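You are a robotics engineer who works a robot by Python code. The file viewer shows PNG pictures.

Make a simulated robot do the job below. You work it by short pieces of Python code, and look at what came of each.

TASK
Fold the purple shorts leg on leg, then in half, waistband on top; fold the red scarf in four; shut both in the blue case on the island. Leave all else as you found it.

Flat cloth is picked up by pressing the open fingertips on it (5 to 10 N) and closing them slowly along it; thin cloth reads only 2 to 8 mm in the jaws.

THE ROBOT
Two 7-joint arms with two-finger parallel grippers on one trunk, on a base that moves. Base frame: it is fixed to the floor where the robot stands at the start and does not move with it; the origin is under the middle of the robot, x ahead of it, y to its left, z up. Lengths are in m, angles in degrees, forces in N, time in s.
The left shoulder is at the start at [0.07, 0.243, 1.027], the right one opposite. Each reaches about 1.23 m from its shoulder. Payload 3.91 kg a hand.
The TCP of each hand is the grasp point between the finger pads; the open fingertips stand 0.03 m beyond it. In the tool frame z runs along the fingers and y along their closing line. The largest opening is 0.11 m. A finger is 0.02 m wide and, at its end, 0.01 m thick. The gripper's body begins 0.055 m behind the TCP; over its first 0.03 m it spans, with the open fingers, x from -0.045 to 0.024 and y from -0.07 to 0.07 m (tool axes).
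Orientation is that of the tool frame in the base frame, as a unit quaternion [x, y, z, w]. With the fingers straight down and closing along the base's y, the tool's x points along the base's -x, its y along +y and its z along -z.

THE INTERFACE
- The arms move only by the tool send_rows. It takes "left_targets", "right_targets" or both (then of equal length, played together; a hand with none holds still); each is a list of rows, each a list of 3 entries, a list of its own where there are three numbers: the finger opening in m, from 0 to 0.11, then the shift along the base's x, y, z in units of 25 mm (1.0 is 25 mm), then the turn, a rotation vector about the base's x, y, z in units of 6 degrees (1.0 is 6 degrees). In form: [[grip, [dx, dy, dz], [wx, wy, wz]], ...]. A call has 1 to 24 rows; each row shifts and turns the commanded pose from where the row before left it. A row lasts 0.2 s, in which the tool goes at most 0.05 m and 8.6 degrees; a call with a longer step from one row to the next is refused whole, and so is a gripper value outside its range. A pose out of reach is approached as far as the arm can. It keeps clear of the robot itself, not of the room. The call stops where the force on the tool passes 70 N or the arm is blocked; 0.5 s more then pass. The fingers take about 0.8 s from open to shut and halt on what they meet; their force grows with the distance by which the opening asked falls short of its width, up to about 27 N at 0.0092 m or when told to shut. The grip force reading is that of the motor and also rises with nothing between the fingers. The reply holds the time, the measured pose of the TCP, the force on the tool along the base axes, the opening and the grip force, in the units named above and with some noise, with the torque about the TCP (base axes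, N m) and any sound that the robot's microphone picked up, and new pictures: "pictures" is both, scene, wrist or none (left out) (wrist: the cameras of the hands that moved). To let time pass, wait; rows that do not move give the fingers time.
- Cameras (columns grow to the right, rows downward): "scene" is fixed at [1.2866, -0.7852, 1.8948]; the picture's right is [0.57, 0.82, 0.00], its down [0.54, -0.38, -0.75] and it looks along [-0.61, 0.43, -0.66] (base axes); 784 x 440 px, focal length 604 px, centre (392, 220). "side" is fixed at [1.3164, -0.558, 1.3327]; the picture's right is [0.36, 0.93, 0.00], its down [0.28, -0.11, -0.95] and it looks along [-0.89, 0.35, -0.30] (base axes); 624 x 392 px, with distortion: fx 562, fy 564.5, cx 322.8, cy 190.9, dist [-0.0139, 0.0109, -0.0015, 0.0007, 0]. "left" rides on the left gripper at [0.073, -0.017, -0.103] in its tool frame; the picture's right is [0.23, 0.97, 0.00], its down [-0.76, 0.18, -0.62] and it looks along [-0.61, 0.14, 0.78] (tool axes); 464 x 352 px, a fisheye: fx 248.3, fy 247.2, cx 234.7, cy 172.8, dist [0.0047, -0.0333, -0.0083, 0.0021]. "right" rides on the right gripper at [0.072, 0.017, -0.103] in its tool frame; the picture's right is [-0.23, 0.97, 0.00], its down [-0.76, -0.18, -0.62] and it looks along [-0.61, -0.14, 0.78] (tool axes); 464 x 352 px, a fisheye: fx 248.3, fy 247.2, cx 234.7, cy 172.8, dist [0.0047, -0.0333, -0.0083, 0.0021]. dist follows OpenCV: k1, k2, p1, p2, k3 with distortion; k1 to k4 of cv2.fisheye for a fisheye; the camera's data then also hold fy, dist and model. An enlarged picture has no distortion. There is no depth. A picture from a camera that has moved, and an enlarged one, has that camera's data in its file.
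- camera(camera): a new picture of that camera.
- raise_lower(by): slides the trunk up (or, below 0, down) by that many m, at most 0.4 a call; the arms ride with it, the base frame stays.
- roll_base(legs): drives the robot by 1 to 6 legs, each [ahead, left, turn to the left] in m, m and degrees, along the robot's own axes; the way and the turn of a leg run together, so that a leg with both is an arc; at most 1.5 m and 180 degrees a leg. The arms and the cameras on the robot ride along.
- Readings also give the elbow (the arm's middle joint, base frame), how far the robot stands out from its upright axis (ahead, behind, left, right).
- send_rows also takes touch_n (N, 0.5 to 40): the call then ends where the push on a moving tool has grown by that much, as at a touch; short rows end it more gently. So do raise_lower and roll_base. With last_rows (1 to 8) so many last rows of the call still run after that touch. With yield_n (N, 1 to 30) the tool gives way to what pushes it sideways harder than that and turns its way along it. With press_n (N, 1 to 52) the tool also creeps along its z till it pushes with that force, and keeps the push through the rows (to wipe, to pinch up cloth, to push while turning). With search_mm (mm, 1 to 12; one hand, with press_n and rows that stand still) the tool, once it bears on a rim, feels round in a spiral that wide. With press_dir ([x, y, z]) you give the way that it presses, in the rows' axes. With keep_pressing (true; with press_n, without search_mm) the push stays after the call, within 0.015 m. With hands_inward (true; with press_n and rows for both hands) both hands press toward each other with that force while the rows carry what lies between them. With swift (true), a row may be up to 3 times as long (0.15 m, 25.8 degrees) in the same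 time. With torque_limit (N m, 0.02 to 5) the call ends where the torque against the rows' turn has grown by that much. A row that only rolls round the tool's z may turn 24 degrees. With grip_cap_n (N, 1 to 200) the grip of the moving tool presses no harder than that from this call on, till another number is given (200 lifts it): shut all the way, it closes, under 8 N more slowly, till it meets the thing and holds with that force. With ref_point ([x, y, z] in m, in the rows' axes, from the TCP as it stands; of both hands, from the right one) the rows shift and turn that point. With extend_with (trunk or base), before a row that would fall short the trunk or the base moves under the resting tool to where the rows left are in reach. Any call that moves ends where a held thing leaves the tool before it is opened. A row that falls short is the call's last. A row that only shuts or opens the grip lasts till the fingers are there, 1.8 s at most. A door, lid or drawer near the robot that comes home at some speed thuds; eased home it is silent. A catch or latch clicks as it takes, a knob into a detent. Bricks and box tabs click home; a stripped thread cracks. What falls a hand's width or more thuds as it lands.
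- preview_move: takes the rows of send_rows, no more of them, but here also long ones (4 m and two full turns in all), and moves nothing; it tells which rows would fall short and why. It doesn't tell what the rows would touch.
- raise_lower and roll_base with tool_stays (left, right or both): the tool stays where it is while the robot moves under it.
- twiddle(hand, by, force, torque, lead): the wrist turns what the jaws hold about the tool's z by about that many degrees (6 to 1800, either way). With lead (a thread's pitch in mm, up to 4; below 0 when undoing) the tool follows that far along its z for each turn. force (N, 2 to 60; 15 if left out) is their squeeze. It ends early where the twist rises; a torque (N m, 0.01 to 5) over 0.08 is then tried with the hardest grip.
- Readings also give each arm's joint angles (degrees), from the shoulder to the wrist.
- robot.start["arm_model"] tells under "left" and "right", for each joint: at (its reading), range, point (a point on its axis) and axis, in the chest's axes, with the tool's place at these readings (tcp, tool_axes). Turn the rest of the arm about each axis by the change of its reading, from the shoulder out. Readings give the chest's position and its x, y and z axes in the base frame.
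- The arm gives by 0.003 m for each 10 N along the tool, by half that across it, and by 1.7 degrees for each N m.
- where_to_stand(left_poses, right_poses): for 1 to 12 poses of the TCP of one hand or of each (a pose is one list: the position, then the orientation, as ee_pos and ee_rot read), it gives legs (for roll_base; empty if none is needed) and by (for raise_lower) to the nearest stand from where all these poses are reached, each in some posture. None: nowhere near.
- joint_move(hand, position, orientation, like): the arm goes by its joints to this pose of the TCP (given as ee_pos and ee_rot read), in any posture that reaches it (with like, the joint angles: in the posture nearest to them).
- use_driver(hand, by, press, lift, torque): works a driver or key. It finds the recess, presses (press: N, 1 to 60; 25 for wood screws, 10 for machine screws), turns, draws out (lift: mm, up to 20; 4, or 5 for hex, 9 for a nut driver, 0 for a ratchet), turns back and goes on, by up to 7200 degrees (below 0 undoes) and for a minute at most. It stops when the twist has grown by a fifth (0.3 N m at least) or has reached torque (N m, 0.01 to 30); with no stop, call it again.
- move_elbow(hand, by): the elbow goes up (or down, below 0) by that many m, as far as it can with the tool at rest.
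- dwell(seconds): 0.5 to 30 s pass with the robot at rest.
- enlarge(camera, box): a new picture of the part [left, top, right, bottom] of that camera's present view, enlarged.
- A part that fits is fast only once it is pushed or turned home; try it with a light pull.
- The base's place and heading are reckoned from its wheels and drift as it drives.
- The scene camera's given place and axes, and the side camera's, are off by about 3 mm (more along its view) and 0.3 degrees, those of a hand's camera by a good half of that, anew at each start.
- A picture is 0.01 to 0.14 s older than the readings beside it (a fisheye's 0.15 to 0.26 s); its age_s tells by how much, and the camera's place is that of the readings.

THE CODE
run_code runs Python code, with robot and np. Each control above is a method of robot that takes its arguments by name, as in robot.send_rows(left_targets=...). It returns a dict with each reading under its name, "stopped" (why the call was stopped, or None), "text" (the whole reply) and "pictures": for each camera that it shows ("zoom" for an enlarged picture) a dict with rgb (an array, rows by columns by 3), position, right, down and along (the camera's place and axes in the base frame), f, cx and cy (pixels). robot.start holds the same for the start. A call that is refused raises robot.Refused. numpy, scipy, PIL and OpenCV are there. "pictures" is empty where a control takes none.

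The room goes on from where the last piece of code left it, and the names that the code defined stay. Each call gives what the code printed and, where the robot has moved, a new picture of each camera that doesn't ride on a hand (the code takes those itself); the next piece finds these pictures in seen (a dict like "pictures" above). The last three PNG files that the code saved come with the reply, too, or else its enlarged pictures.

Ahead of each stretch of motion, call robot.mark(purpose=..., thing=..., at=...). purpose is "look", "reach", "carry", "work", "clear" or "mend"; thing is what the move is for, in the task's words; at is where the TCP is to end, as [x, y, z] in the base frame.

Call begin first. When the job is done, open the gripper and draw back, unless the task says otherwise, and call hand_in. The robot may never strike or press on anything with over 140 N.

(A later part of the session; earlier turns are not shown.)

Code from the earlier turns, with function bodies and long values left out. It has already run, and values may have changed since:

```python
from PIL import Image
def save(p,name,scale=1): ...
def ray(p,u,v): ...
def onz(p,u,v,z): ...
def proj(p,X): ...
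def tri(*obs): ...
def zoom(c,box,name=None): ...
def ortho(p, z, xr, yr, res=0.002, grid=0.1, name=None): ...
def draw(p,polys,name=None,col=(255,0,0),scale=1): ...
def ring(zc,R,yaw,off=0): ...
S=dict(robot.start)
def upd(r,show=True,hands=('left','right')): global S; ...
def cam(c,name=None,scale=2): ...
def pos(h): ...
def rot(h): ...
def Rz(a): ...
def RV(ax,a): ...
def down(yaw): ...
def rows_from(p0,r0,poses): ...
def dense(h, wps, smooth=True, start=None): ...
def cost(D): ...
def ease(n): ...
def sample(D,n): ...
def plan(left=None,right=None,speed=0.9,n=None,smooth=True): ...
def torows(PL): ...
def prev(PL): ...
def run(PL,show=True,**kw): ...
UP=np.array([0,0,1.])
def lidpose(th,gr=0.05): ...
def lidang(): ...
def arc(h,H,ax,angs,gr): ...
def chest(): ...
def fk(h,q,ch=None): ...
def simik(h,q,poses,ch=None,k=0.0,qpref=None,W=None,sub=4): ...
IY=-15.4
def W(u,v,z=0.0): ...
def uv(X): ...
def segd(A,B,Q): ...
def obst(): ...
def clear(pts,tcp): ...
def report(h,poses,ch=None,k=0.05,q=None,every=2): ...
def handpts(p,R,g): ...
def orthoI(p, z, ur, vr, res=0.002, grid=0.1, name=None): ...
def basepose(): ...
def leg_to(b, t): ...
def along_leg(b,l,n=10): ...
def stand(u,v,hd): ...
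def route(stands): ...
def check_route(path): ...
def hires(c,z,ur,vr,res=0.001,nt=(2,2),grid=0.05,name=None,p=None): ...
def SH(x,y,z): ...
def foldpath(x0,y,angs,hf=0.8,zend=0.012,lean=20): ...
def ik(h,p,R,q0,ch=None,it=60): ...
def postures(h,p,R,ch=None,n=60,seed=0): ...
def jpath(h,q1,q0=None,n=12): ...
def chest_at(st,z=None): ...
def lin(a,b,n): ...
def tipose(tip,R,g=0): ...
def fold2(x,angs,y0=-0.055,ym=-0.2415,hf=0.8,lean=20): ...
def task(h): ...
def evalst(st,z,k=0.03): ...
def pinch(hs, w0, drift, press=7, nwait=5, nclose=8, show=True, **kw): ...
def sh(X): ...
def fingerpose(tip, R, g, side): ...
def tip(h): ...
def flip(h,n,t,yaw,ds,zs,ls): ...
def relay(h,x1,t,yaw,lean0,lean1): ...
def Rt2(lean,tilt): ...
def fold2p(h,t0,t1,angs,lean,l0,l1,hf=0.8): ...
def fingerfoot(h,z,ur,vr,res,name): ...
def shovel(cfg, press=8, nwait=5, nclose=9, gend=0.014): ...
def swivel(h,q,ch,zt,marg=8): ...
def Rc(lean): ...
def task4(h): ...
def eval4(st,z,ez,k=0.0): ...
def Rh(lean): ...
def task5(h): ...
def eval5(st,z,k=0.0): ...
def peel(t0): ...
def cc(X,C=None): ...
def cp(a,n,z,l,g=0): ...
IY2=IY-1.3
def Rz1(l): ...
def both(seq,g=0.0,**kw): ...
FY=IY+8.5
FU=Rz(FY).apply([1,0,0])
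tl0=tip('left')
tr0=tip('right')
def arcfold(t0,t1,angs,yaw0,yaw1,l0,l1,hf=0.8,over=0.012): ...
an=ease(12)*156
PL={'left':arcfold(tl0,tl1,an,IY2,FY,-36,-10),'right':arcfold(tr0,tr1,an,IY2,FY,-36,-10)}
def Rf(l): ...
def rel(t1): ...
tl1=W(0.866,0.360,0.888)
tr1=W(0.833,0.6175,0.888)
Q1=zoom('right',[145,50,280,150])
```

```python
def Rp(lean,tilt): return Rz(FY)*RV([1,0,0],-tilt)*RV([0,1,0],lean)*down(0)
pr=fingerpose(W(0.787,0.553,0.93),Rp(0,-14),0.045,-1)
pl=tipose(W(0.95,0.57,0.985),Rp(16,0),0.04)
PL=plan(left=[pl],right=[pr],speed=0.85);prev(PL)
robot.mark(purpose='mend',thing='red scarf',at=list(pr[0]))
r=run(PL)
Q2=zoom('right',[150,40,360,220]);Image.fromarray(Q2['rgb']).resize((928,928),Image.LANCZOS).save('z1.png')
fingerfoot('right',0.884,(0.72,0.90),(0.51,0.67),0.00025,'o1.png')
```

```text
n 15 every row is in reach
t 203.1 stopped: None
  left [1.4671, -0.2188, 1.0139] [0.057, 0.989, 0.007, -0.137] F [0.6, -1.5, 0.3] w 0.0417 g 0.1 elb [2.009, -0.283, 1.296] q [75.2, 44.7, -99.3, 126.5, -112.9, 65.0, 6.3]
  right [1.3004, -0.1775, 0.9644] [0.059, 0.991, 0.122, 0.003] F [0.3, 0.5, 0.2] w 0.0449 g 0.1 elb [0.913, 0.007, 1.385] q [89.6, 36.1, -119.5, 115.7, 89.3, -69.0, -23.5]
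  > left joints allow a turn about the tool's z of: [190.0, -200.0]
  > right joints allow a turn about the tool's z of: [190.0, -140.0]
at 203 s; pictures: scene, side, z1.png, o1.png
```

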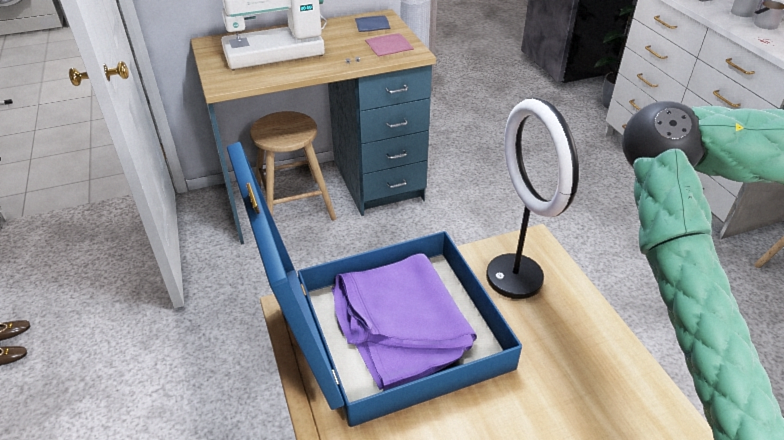

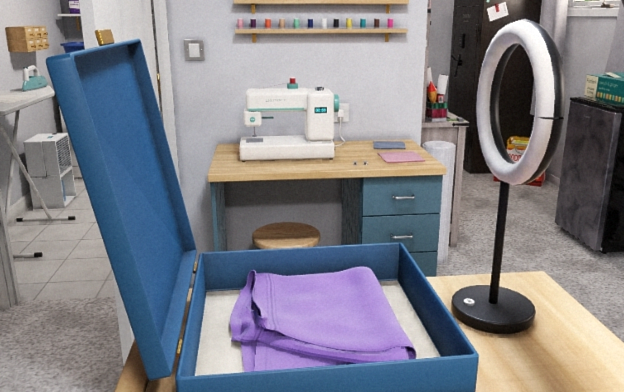

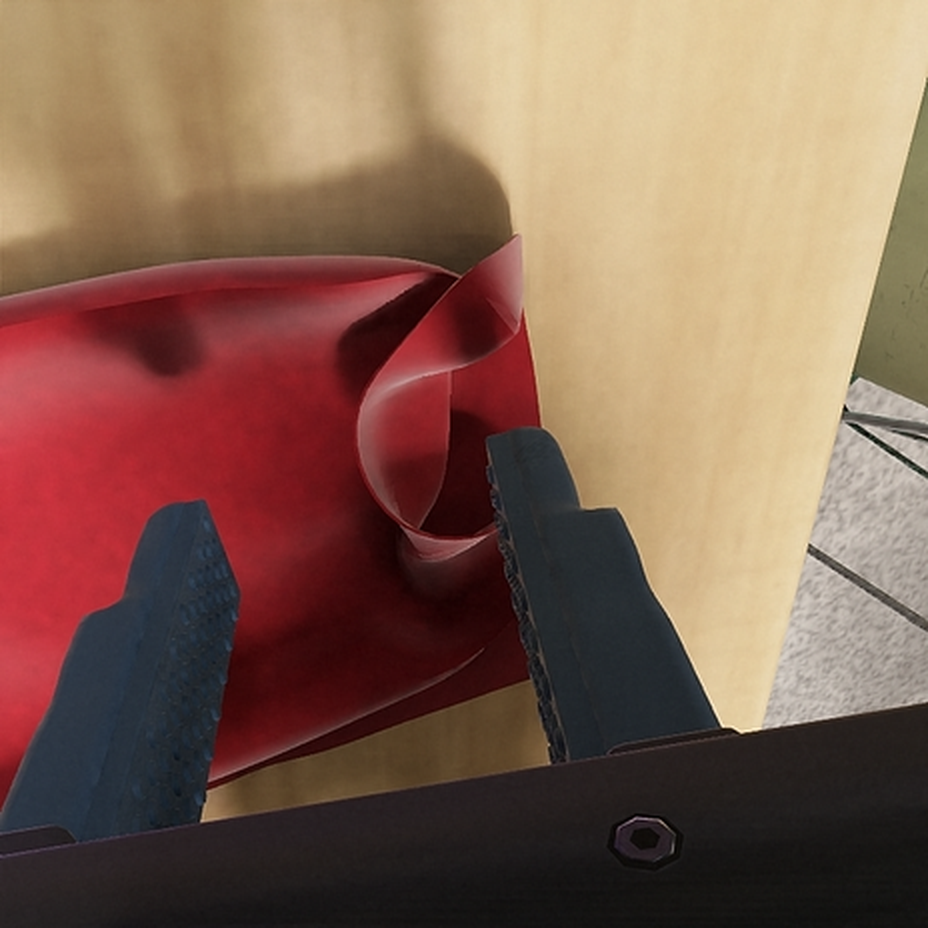

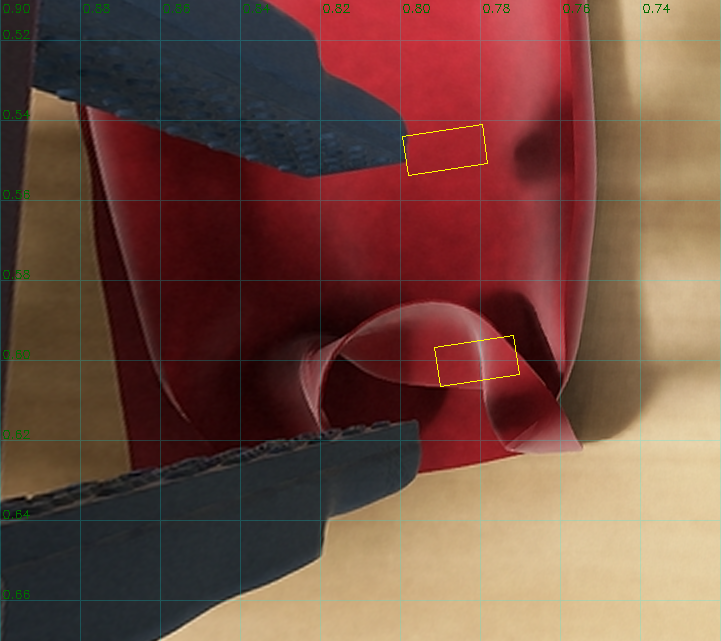

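```python
wr=[fingerpose(W(0.789,0.553,0.8885),Rp(0,-14),0.07,-1),fingerpose(W(0.783,0.595,0.8885),Rp(0,-16),0.07,-1),fingerpose(W(0.779,0.622,0.891),Rp(0,-16),0.07,-1),fingerpose(W(0.777,0.638,0.896),Rp(0,-14),0.06,-1),fingerpose(W(0.777,0.636,0.935),Rp(-3,-6),0.045,-1)]
PL=plan(right=wr,speed=0.35,smooth=0.12);print(len(PL['right']),[round(g_,3) for _,_,g_ in PL['right']])
robot.mark(purpose='mend',thing='red scarf',at=list(wr[-1][0]))
r=run(PL)
Q3=zoom('right',[70,40,290,220]);Image.fromarray(Q3['rgb']).resize((928,928),Image.LANCZOS).save('z1.png')
fingerfoot('right',0.884,(0.72,0.90),(0.51,0.67),0.00025,'o1.png')
```

```text
12 [np.float64(0.049), np.float64(0.057), np.float64(0.067), np.float64(0.07), np.float64(0.07), np.float64(0.07), np.float64(0.07), np.float64(0.062), np.float64(0.056), np.float64(0.051), np.float64(0.047), np.float64(0.045)]
t 206.1 stopped: None
  right [1.3102, -0.0884, 0.967] [0.063, 0.996, 0.051, 0.031] F [0.1, 0.6, -0.2] w 0.0439 g 0.0 elb [0.876, 0.058, 1.376] q [88.4, 42.7, -121.7, 129.5, 73.5, -64.0, -11.4]
  > right joints allow a turn about the tool's z of: [190.0, -160.0]
at 206 s; pictures: scene, side, z1.png, o1.png
```

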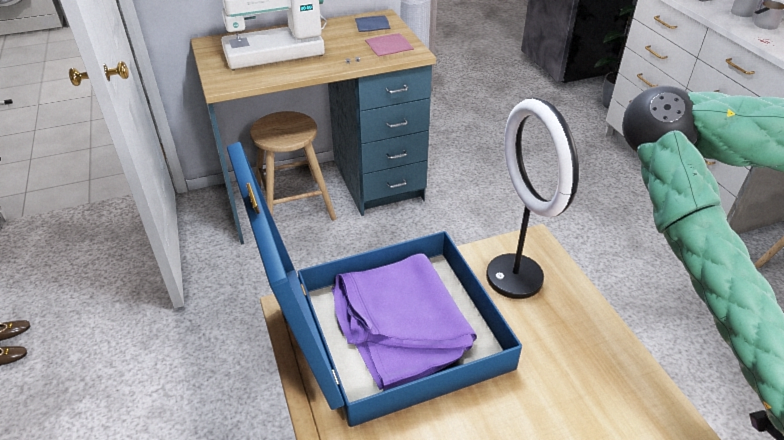

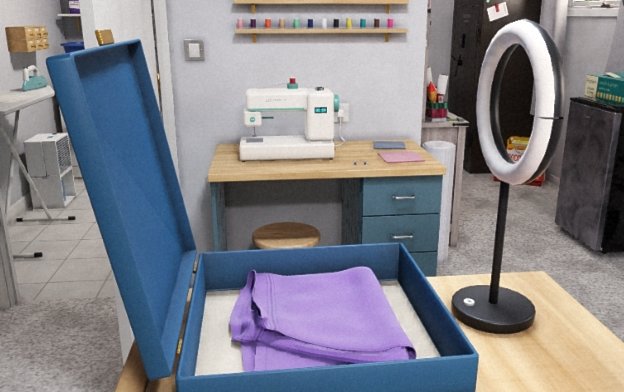

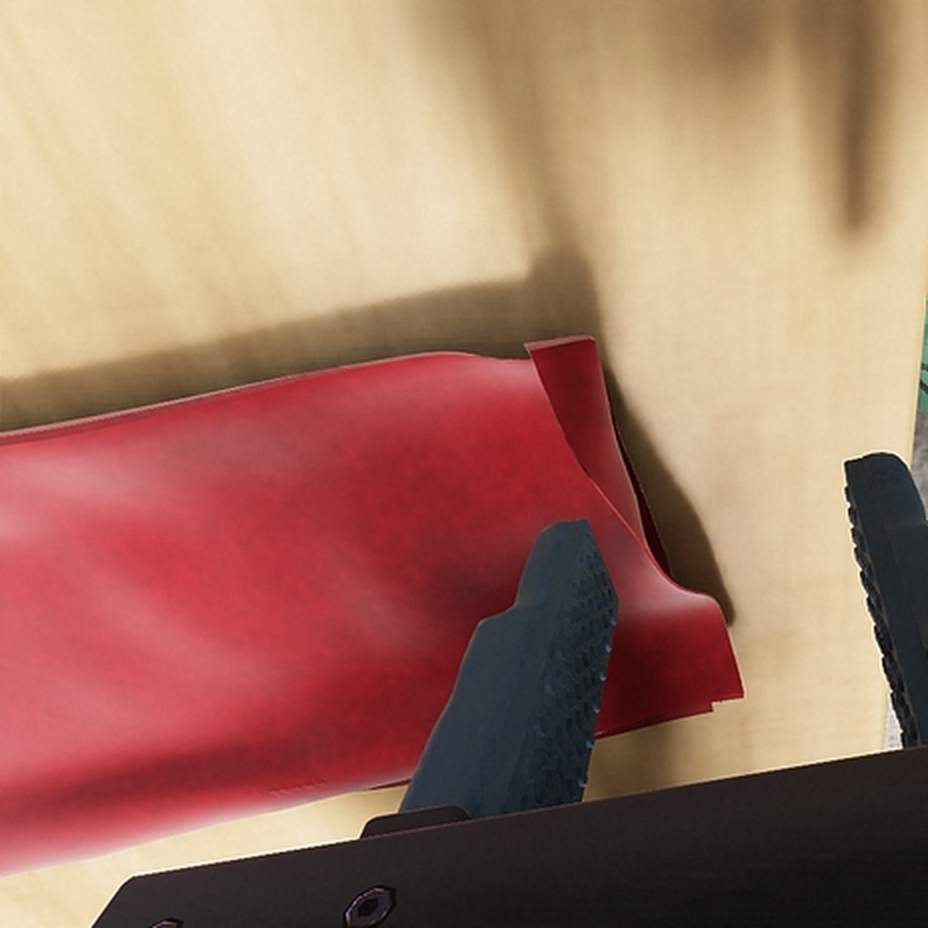

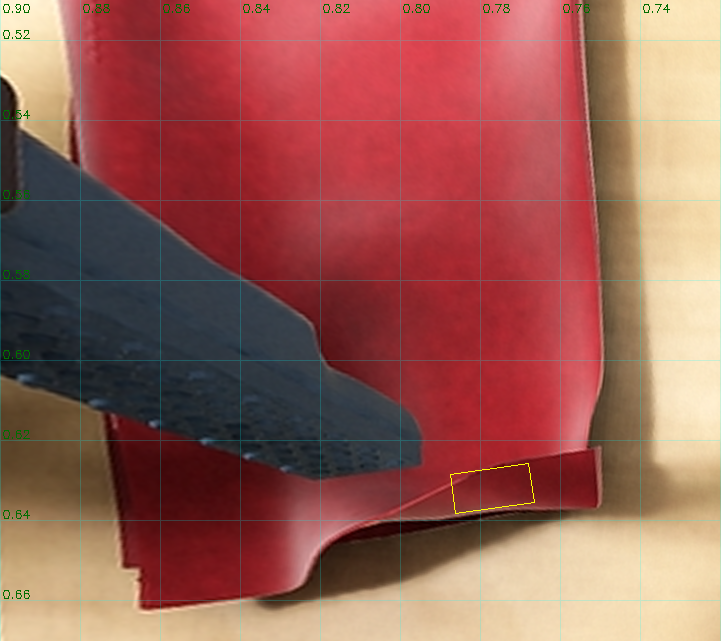

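```python
LL,LR=19,-12
iL=W(0.853,0.624);iR=W(0.767,0.604);gL,gR=0.040,0.039
pl=fingerpose(iL+0.915*UP,Rp(LL,2.5),gL,-1);pr=fingerpose(iR+0.915*UP,Rp(LR,2.5),gR,-1)
PL=plan(left=[pl],right=[pr],speed=0.6)
def fold3(t0,t1,angs,lean,l0,l1,hf=0.8):
    out=[];a0=t0*[1,1,0];a1=t1*[1,1,0];rad=np.linalg.norm(a1-a0)/2
    for a in angs:
        t=np.radians(a);s=a/180
        out.append(tipose(a0+(a1-a0)*(1-np.cos(t))/2+UP*(t0[2]+(t1[2]-t0[2])*s+hf*rad*np.sin(t)),Rp(lean,l0+(-l1-l0)*np.clip((s-0.1)/0.8,0,1))))
    return out
an=np.arange(0,181,20)
f3l=fold3(iL+0.884*UP,W(0.886,0.40,0.893),an,LL,4,35);f3r=fold3(iR+0.884*UP,W(0.797,0.387,0.893),an,LR,4,35)
prev({'left':PL['left']+f3l,'right':PL['right']+f3r});report('right',PL['right']+f3r,k=0,every=3);
```

```text
n 17 every row is in reach
0 [  88.   43. -122.  129.   73.  -63.  -13.] elb [0.31 0.68 1.37] err 0.0 0.0 {'ring': np.float64(0.1), 'lid': np.float64(0.573)}
3 [  86.   46. -122.  128.   69.  -57.  -15.] elb [0.29 0.7  1.36] err 0.0 0.0 {'ring': np.float64(0.1), 'lid': np.float64(0.575)}
6 [  85.   48. -121.  127.   66.  -53.  -17.] elb [0.28 0.72 1.36] err 0.0 0.0 {'ring': np.float64(0.104), 'lid': np.float64(0.573)}
9 [  88.   46. -119.  122.   79.  -55.  -24.] elb [0.3  0.69 1.38] err 0.0 0.0 {'ring': np.float64(0.105), 'lid': np.float64(0.539)}
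12 [  89.   37. -114.  102.  107.  -68.  -43.] elb [0.36 0.64 1.39] err 0.0 0.0 {'ring': np.float64(0.114), 'lid': np.float64(0.446)}
15 [  82.   25. -112.   75.  121.  -84.  -55.] elb [0.46 0.59 1.32] err 0.0 0.0 {'ring': np.float64(0.155), 'lid': np.float64(0.376)}
16 [  80.   23. -113.   71.  121.  -84.  -57.] elb [0.48 0.59 1.31] err 0.0 0.0 {'ring': np.float64(0.164), 'lid': np.float64(0.371)}
at 206 s; pictures: scene, side
```

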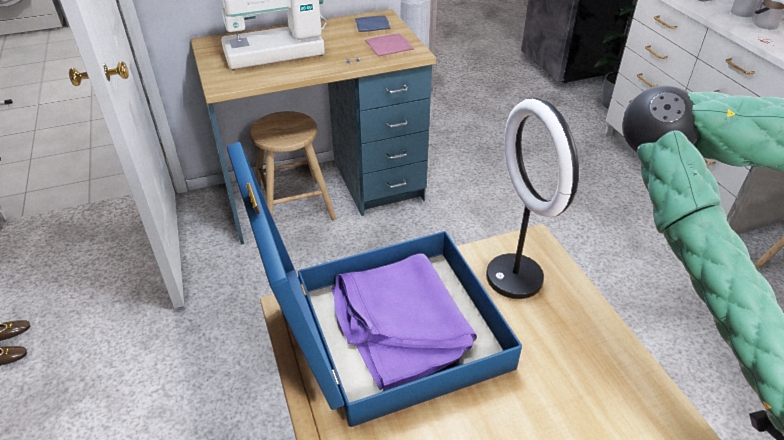

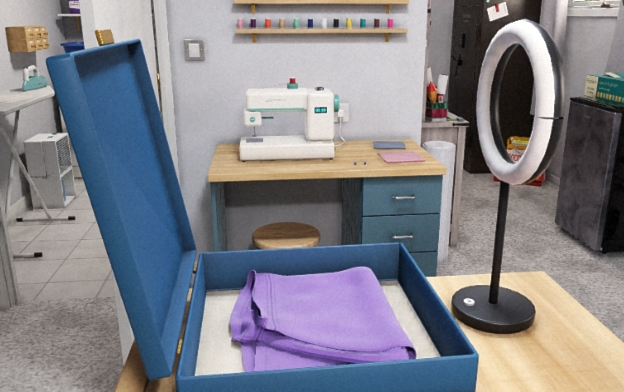

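```python
import inspect
print(S.keys())
print(uv(tip('left')), uv(tip('right')))
```

```text
dict_keys(['stopped', 'text', 't', 'left_ee_pos', 'left_ee_rot', 'left_contact_force', 'left_torque', 'left_width', 'left_grip_force', 'left_joint angles', 'left_elbow', 'right_ee_pos', 'right_ee_rot', 'right_contact_force', 'right_torque', 'right_width', 'right_grip_force', 'right_joint angles', 'right_elbow', 'trunk travel left (down, up)', 'robot x, y, heading', 'stands out', 'chest position', 'chest axes', 'pictures', 'arm_model', "left joints allow a turn about the tool's z of", "right joints allow a turn about the tool's z of", 'stopped in row 2 (right hand)', 'left_mean force', 'right_mean force', 'stopped in row 4 (right hand)'])
[0.9496 0.5696 0.9849] [0.7731 0.6585 0.9372]
at 206 s; pictures: none, as the robot has not moved
```

```python
print({h:(len(v),uv(v[-1][0]).round(3),v[-1][2]) for h,v in PL.items()})
robot.mark(purpose="reach",thing="red scarf",at=[float(x) for x in PL['right'][-1][0]])
run(PL)
fingerfoot('left',0.886,(0.70,0.96),(0.50,0.74),0.0004,'a.png')
fingerfoot('right',0.886,(0.70,0.96),(0.50,0.74),0.0004,'b.png')
a=cam('left');b=cam('right');Image.fromarray(np.hstack([a['rgb'],b['rgb']])).resize((1856,704)).save('c.png')
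```

```text
{'left': (7, array([0.86 , 0.646, 0.942]), np.float64(0.04)), 'right': (7, array([0.758, 0.624, 0.944]), np.float64(0.039))}
t 208.7 stopped: None
  left [1.393, -0.1206, 0.9424] [0.062, 0.984, -0.012, -0.164] F [0.7, -1.1, 0.1] w 0.0417 g 0.1 elb [1.919, -0.289, 1.212] q [66.6, 33.8, -102.2, 126.6, -130.2, 65.5, 20.2]
  right [1.2883, -0.1151, 0.9433] [0.055, 0.993, -0.029, 0.105] F [0.0, 0.3, -0.1] w 0.0409 g 0.1 elb [0.851, 0.104, 1.357] q [85.7, 48.1, -121.4, 127.8, 64.9, -52.9, -15.5]
  > left joints allow a turn about the tool's z of: [240.0, -210.0]
  > right joints allow a turn about the tool's z of: [200.0, -170.0]
at 209 s; pictures: scene, side, a.png, b.png, c.png
```

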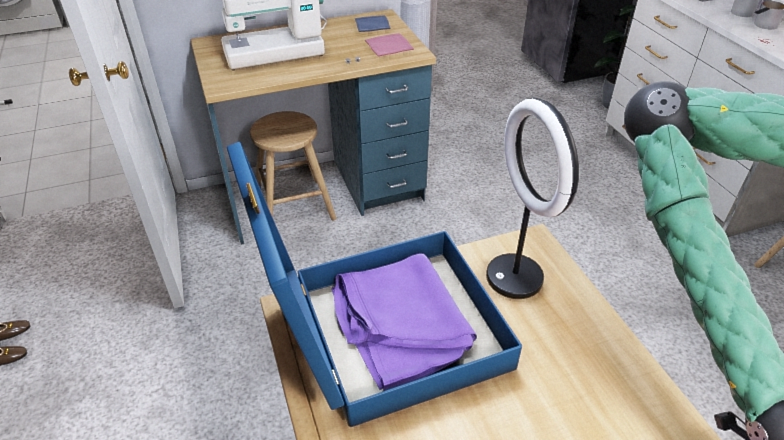

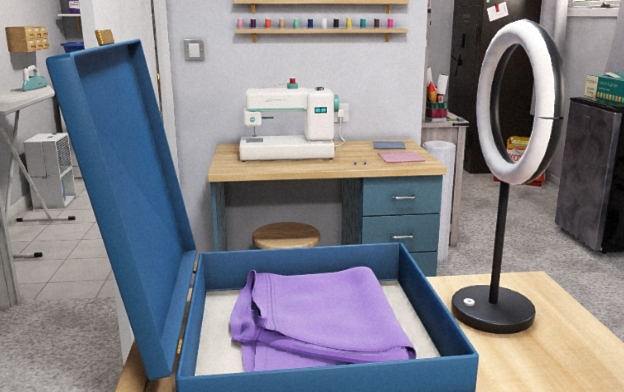

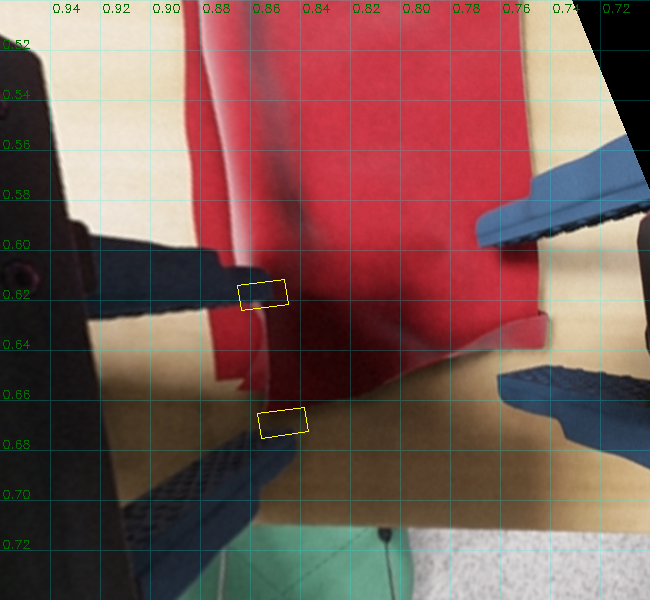

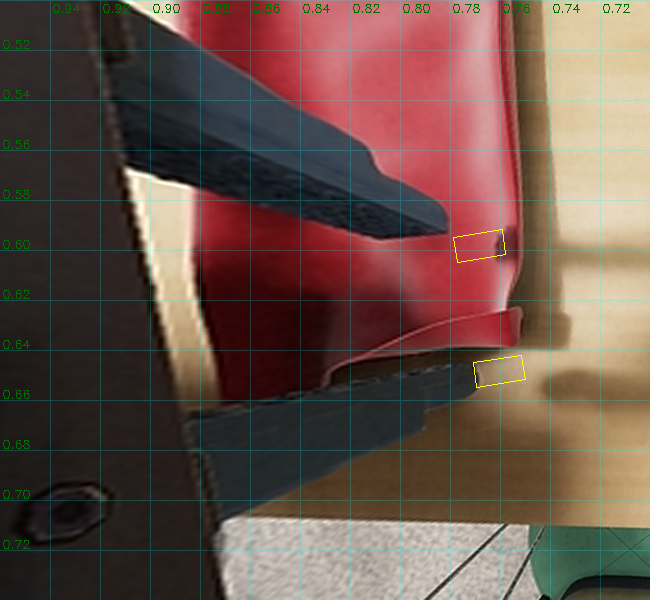

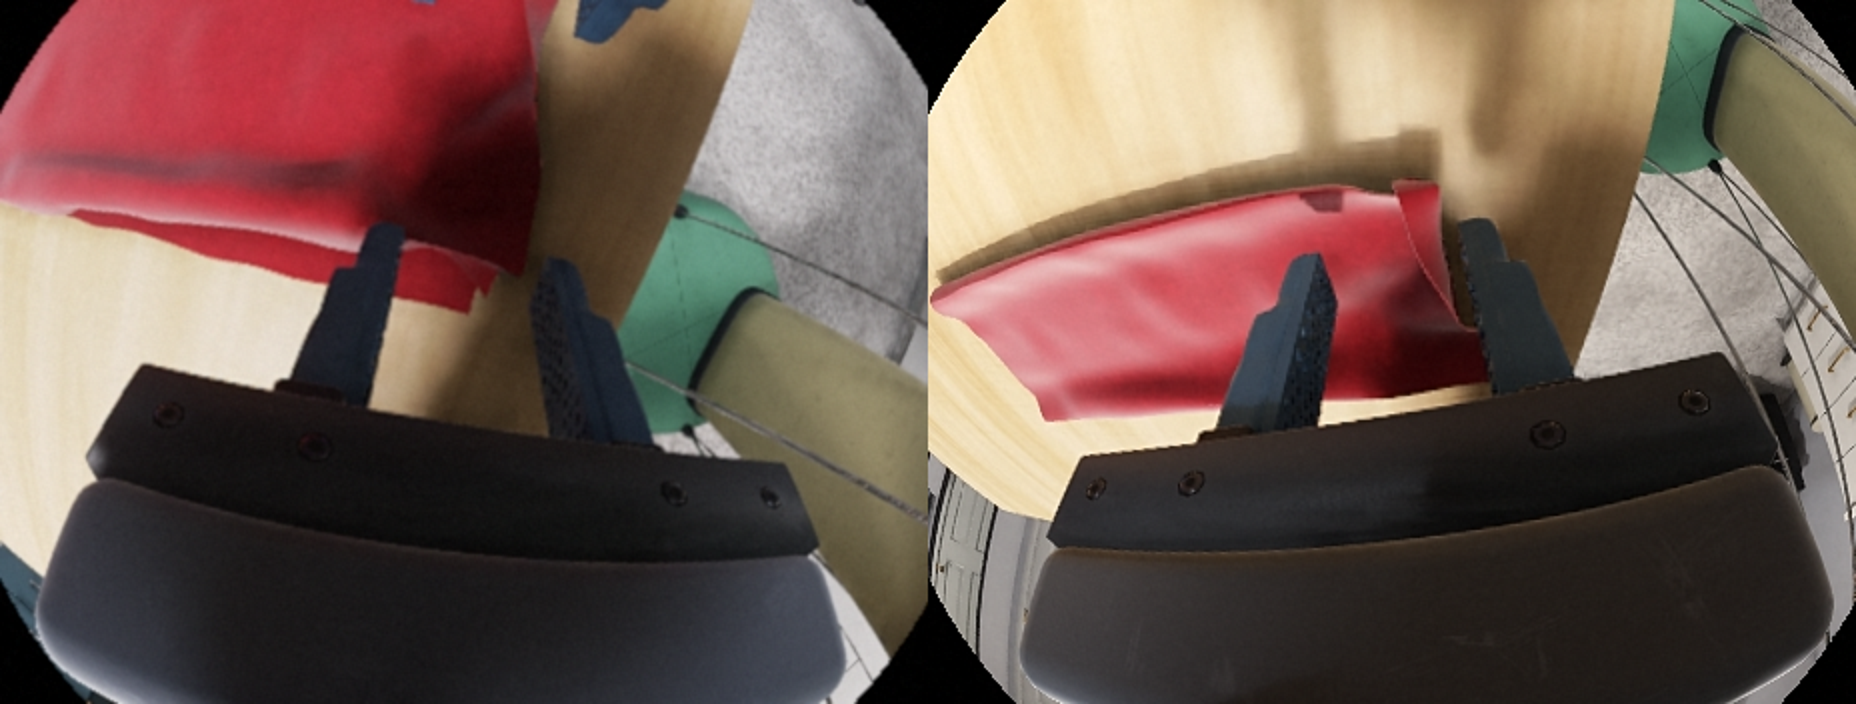

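```python
z1=zoom('left',(150,80,300,180),'a.png')
z2=zoom('left',(0,40,160,160),'b.png')
z3=zoom('right',(0,80,160,230),'c.png')
```

```text
at 209 s; pictures: a.png, b.png, c.png
```

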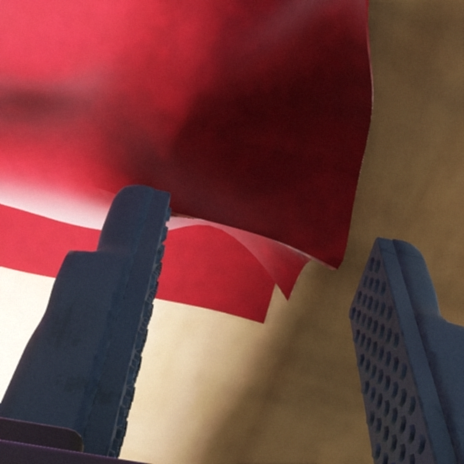

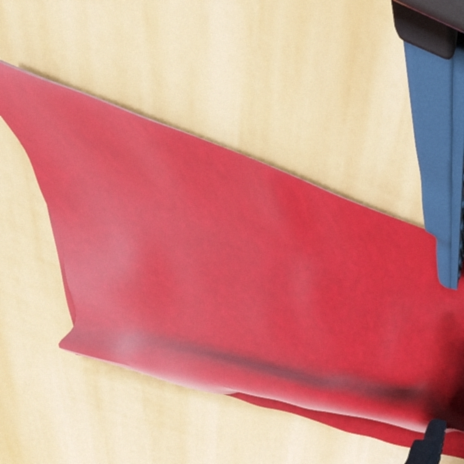

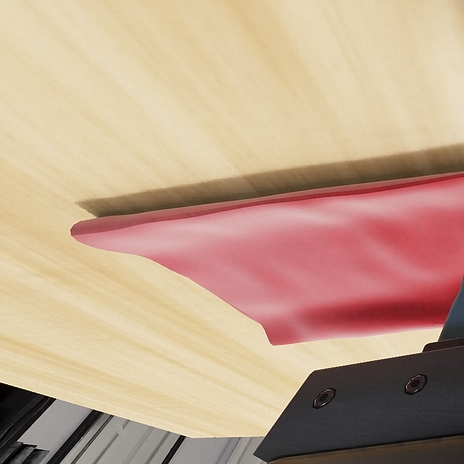

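```python
def T_(a,b):
    r=tri(a,b);return r
print(T_((z2,58,347),(z3,272,344)))
print(T_((z2,75,325),(z3,262,326)))
for nm,p,q in[('far corner',z2,(58,347)),('ridge foot',z2,(75,325)),('far edge',z2,(62,260)),('far edge',z2,(47,200)),('far edge',z2,(30,155)),('far edge',z2,(0,112)),('farfold',z3,(70,232)),('P1',z1,(340,268)),('corner',z1,(288,300)),('bot',z1,(264,322))]:
    print(nm,[uv(onz(p,*q,z)).round(3) for z in(0.883,0.895)])
hires('left',0.885,(0.72,0.95),(0.30,0.70),0.0005,(2,3),grid=0.02,name='a.png')
hires('right',0.885,(0.72,0.95),(0.30,0.70),0.0005,(2,3),grid=0.02,name='b.png')
Image.fromarray(np.hstack([np.array(Image.open('a.png')),np.array(Image.open('b.png'))])).save('c.png')
import os;os.remove('a.png');os.remove('b.png')
```

```text
(array([ 1.3527, -0.3976,  0.8924]), [0.0006, 0.0006])
(array([ 1.3376, -0.3937,  0.8843]), [0.001, 0.001])
far corner [array([0.899, 0.355, 0.883]), array([0.894, 0.373, 0.895])]
ridge foot [array([0.88 , 0.368, 0.883]), array([0.876, 0.385, 0.895])]
far edge [array([0.843, 0.367, 0.883]), array([0.842, 0.384, 0.895])]
far edge [array([0.815, 0.365, 0.883]), array([0.816, 0.382, 0.895])]
far edge [array([0.797, 0.361, 0.883]), array([0.799, 0.378, 0.895])]
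far edge [array([0.784, 0.35 , 0.883]), array([0.787, 0.369, 0.895])]
farfold [array([0.776, 0.334, 0.883]), array([0.767, 0.358, 0.895])]
P1 [array([0.854, 0.667, 0.883]), array([0.852, 0.664, 0.895])]
corner [array([0.867, 0.657, 0.883]), array([0.864, 0.655, 0.895])]
bot [array([0.875, 0.653, 0.883]), array([0.872, 0.652, 0.895])]
at 209 s; pictures: c.png
```

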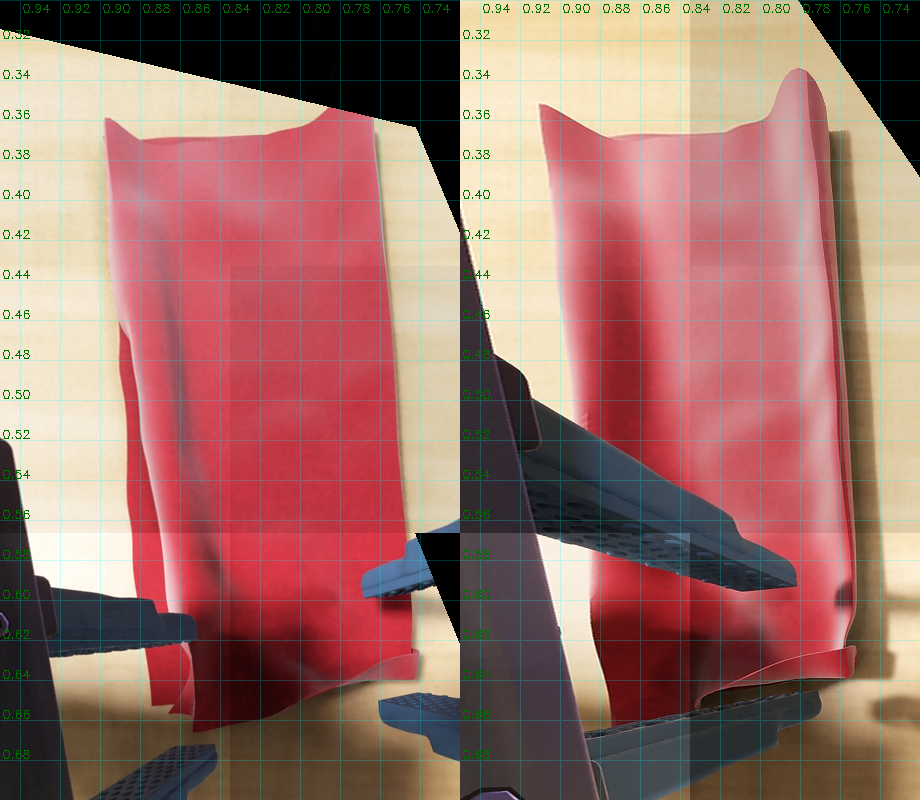

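```python
LL,LR=20,-13
iL=W(0.846,0.624);iR=W(0.765,0.604)
iL[2]=0;iR[2]=0
PL=plan(left=[fingerpose(iL+0.892*UP,Rp(LL,2.5),gL,-1)],right=[fingerpose(iR+0.892*UP,Rp(LR,2.5),gR,-1)],speed=0.4)
print(len(PL['left']),uv(PL['left'][-1][0]),uv(PL['right'][-1][0]))
print(prev(PL))
```

```text
2 [0.853  0.6465 0.9193] [0.7553 0.6235 0.9204]
n 2 every row is in reach
{'stopped': None, 'text': 'every row is in reach', 'every row is in reach': '', 'pictures': {}}
at 209 s; pictures: scene, side
```

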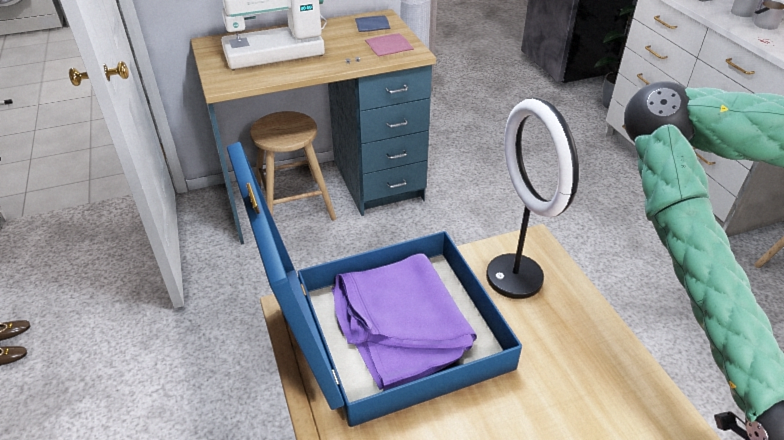

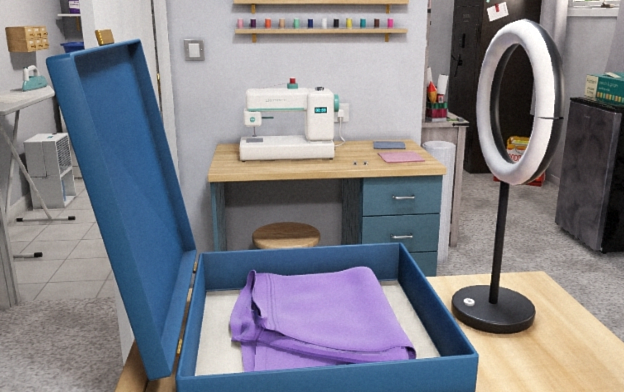

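```python
robot.mark(purpose="reach",thing="red scarf",at=[float(x) for x in PL['right'][-1][0]])
run(PL)
robot.mark(purpose="work",thing="red scarf",at=[float(x) for x in pos('right')])
r=shovel({'left':(lambda t:Rp(LL,t),gL,2.5,0.002,-1,5),'right':(lambda t:Rp(LR,t),gR,2.5,0.002,-1,5)},press=7)
print(uv(tip('left')),uv(tip('right')))
a=cam('left');b=cam('right');Image.fromarray(np.hstack([a['rgb'],b['rgb']])).resize((1856,704)).save('c.png')
```

```text
t 209.4 stopped: None
  left [1.3857, -0.1178, 0.9188] [0.068, 0.982, -0.013, -0.175] F [0.7, -1.4, 0.4] w 0.0417 g 0.1 elb [1.916, -0.283, 1.195] q [64.5, 33.2, -102.6, 124.8, -132.9, 63.4, 19.5]
  right [1.2851, -0.1142, 0.9204] [0.061, 0.991, -0.028, 0.112] F [-0.1, 0.4, 0.2] w 0.0409 g 0.0 elb [0.851, 0.106, 1.343] q [83.6, 48.1, -121.7, 126.2, 63.6, -51.2, -15.7]
  > left joints allow a turn about the tool's z of: [240.0, -210.0]
  > right joints allow a turn about the tool's z of: [200.0, -170.0]
t 216.8 stopped: None
  left [1.3812, -0.1297, 0.9128] [0.069, 0.981, -0.03, -0.18] F [-1.3, -1.4, 8.3] w 0.0023 g 27.4 elb [1.915, -0.2819, 1.191] q [64.0, 33.1, -102.4, 123.5, -134.8, 63.1, 18.9]
  right [1.287, -0.1271, 0.9132] [0.056, 0.991, -0.047, 0.112] F [1.9, 1.5, 6.0] w 0.0025 g 27.0 elb [0.855, 0.103, 1.335] q [82.3, 47.5, -120.8, 124.9, 61.0, -50.4, -15.4]
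  > left joints allow a turn about the tool's z of: [240.0, -210.0]
  > right joints allow a turn about the tool's z of: [200.0, -170.0]
[0.8413 0.6303 0.8848] [0.767  0.6103 0.8841]
at 217 s; pictures: scene, side, c.png
```

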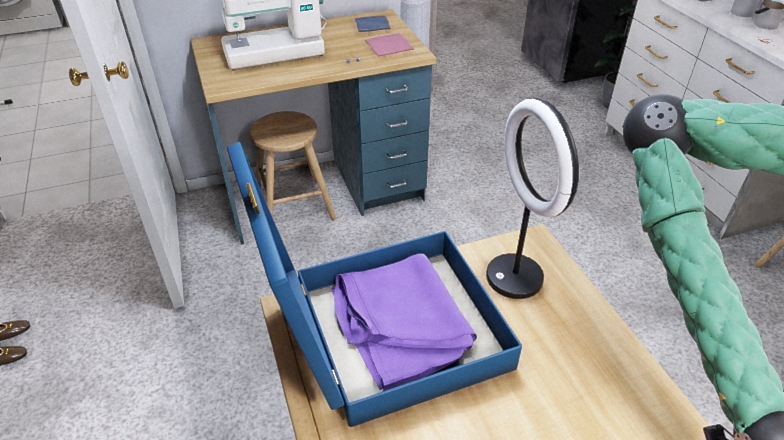

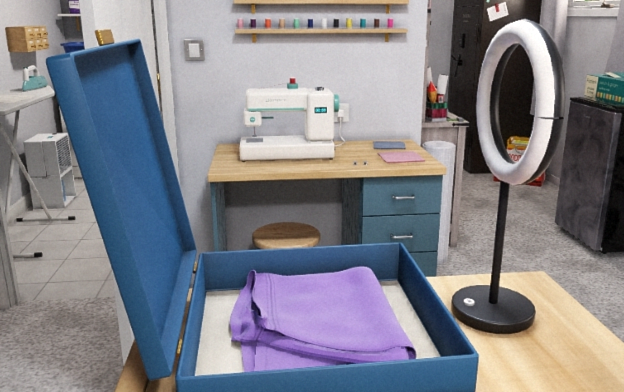

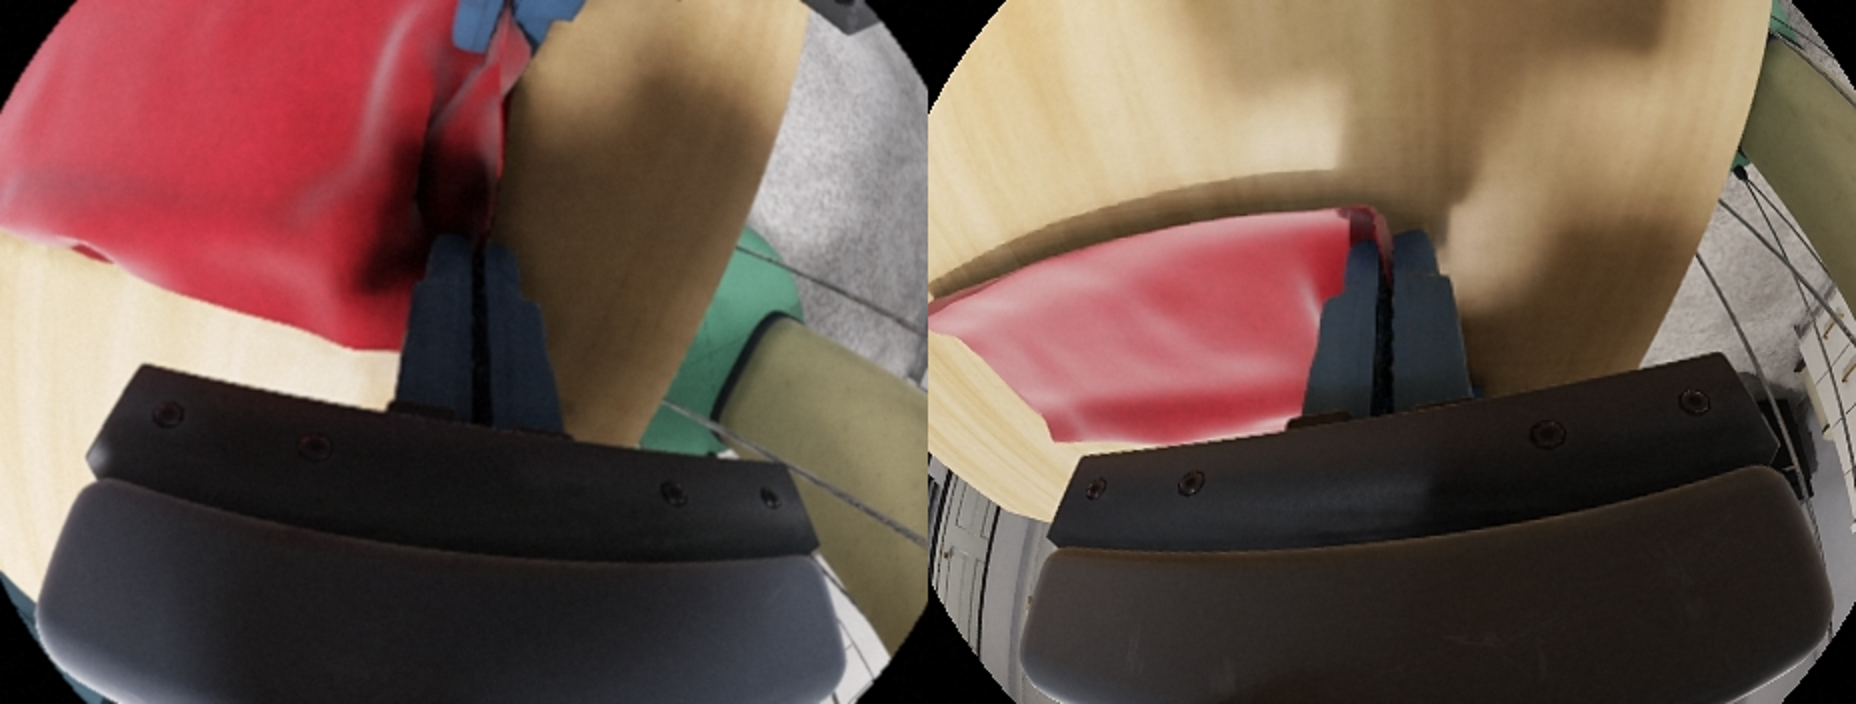

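```python
tL0=tip('left')+0.002*UP;tR0=tip('right')+0.002*UP
tL1=W(0.862,0.400,0.895);tR1=W(0.785,0.402,0.895)
def foldrows(angs):
    return {'left':fold3(tL0,tL1,angs,LL,5,32,0.85),'right':fold3(tR0,tR1,angs,LR,5,32,0.85)}
full=foldrows([6,18,34,52,70,88,106,124,140,154,166,175,180])
print(prev(full)['text'])
PL=foldrows([6,18,34,50,62,68])
robot.mark(purpose="work",thing="red scarf",at=[float(x) for x in full['right'][-1][0]])
run(PL)
a=cam('left');b=cam('right');Image.fromarray(np.hstack([a['rgb'],b['rgb']])).resize((1856,704)).save('c.png')
```

```text
n 13 every row is in reach
every row is in reach
t 218.4 stopped: None
  left [1.3673, -0.2069, 1.006] [0.047, 0.982, 0.078, -0.167] F [0.0, -1.0, 0.4] w 0.0022 g 27.2 elb [1.923, -0.304, 1.26] q [72.0, 34.9, -95.3, 117.9, -105.0, 62.8, 5.6]
  right [1.2739, -0.1968, 0.9987] [0.069, 0.989, 0.06, 0.117] F [0.7, 0.6, 0.1] w 0.0025 g 27.0 elb [0.868, 0.07, 1.393] q [90.5, 44.4, -116.4, 117.4, 91.5, -58.8, -30.9]
  > left joints allow a turn about the tool's z of: [180.0, -170.0]
  > right joints allow a turn about the tool's z of: [200.0, -140.0]
at 219 s; pictures: scene, side, c.png
```

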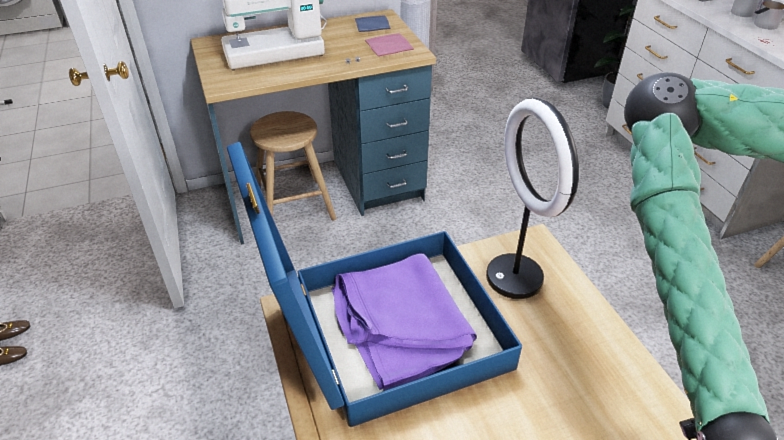

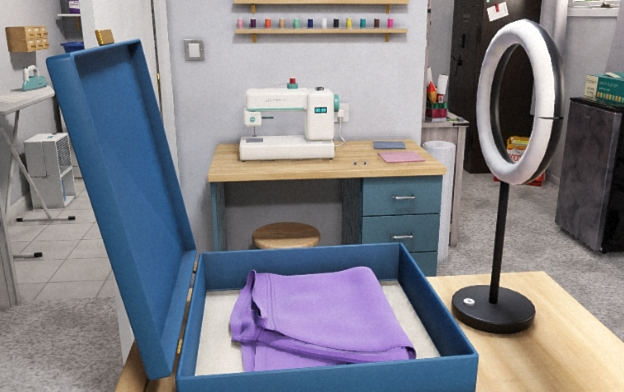

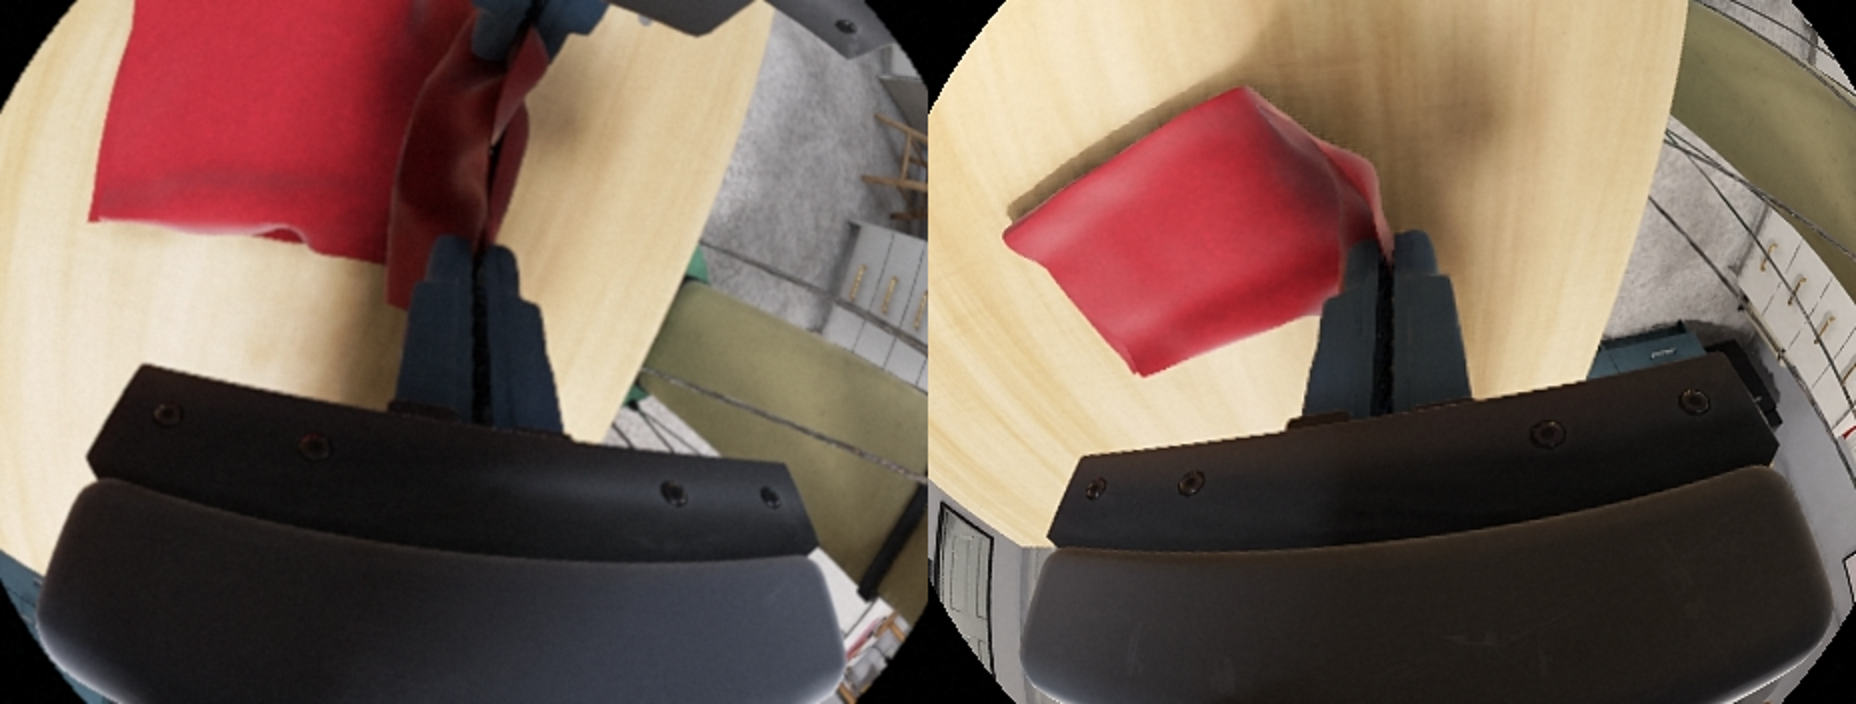

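```python
def both(z,ur,vr,res=0.0005,nt=(2,2),name='c.png'):
    hires('left',z,ur,vr,res,nt,grid=0.02,name='_a.png');hires('right',z,ur,vr,res,nt,grid=0.02,name='_b.png')
    im=np.hstack([np.array(Image.open('_a.png')),np.array(Image.open('_b.png'))]);os.remove('_a.png');os.remove('_b.png')
    Image.fromarray(im).save(name)
both(0.884,(0.70,0.96),(0.30,0.66))
print(uv(tip('left')),uv(tip('right')))
```

```text
[0.8478 0.5584 0.978 ] [0.7719 0.5458 0.9697]
at 219 s; pictures: c.png
```

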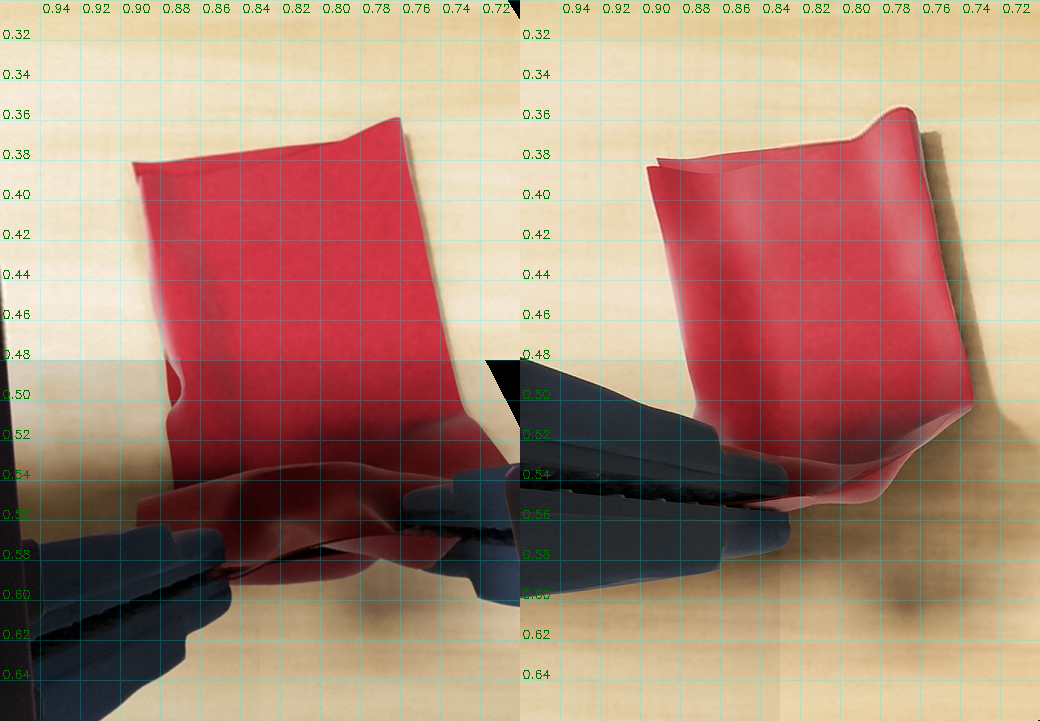

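```python
tL1=W(0.858,0.406,0.895);tR1=W(0.782,0.403,0.895)
PL=foldrows([76,92,110,128,144,155,160])
print(prev(PL)['text'])
robot.mark(purpose="work",thing="red scarf",at=[float(x) for x in foldrows([180])['right'][-1][0]])
run(PL)
print(uv(tip('left')),uv(tip('right')))
a=cam('left');b=cam('right');Image.fromarray(np.hstack([a['rgb'],b['rgb']])).resize((1856,704)).save('d.png')
both(0.884,(0.70,0.96),(0.30,0.60))
```

```text
n 7 every row is in reach
every row is in reach
t 221.3 stopped: None
  left [1.3376, -0.3604, 0.9503] [0.009, 0.949, 0.276, -0.15] F [0.7, -1.0, 1.7] w 0.0022 g 27.2 elb [1.863, -0.302, 1.216] q [67.4, 28.0, -88.4, 85.3, -72.7, 72.4, -23.8]
  right [1.2458, -0.3426, 0.9479] [0.086, 0.954, 0.26, 0.121] F [0.8, 0.5, 0.1] w 0.0025 g 26.4 elb [0.96, -0.038, 1.334] q [83.3, 29.2, -111.8, 82.0, 117.7, -80.1, -52.6]
  > left joints allow a turn about the tool's z of: [140.0, -230.0]
  > right joints allow a turn about the tool's z of: [240.0, -120.0]
[0.8583 0.4132 0.9262] [0.7815 0.4089 0.9228]
at 221 s; pictures: scene, side, d.png, c.png
```

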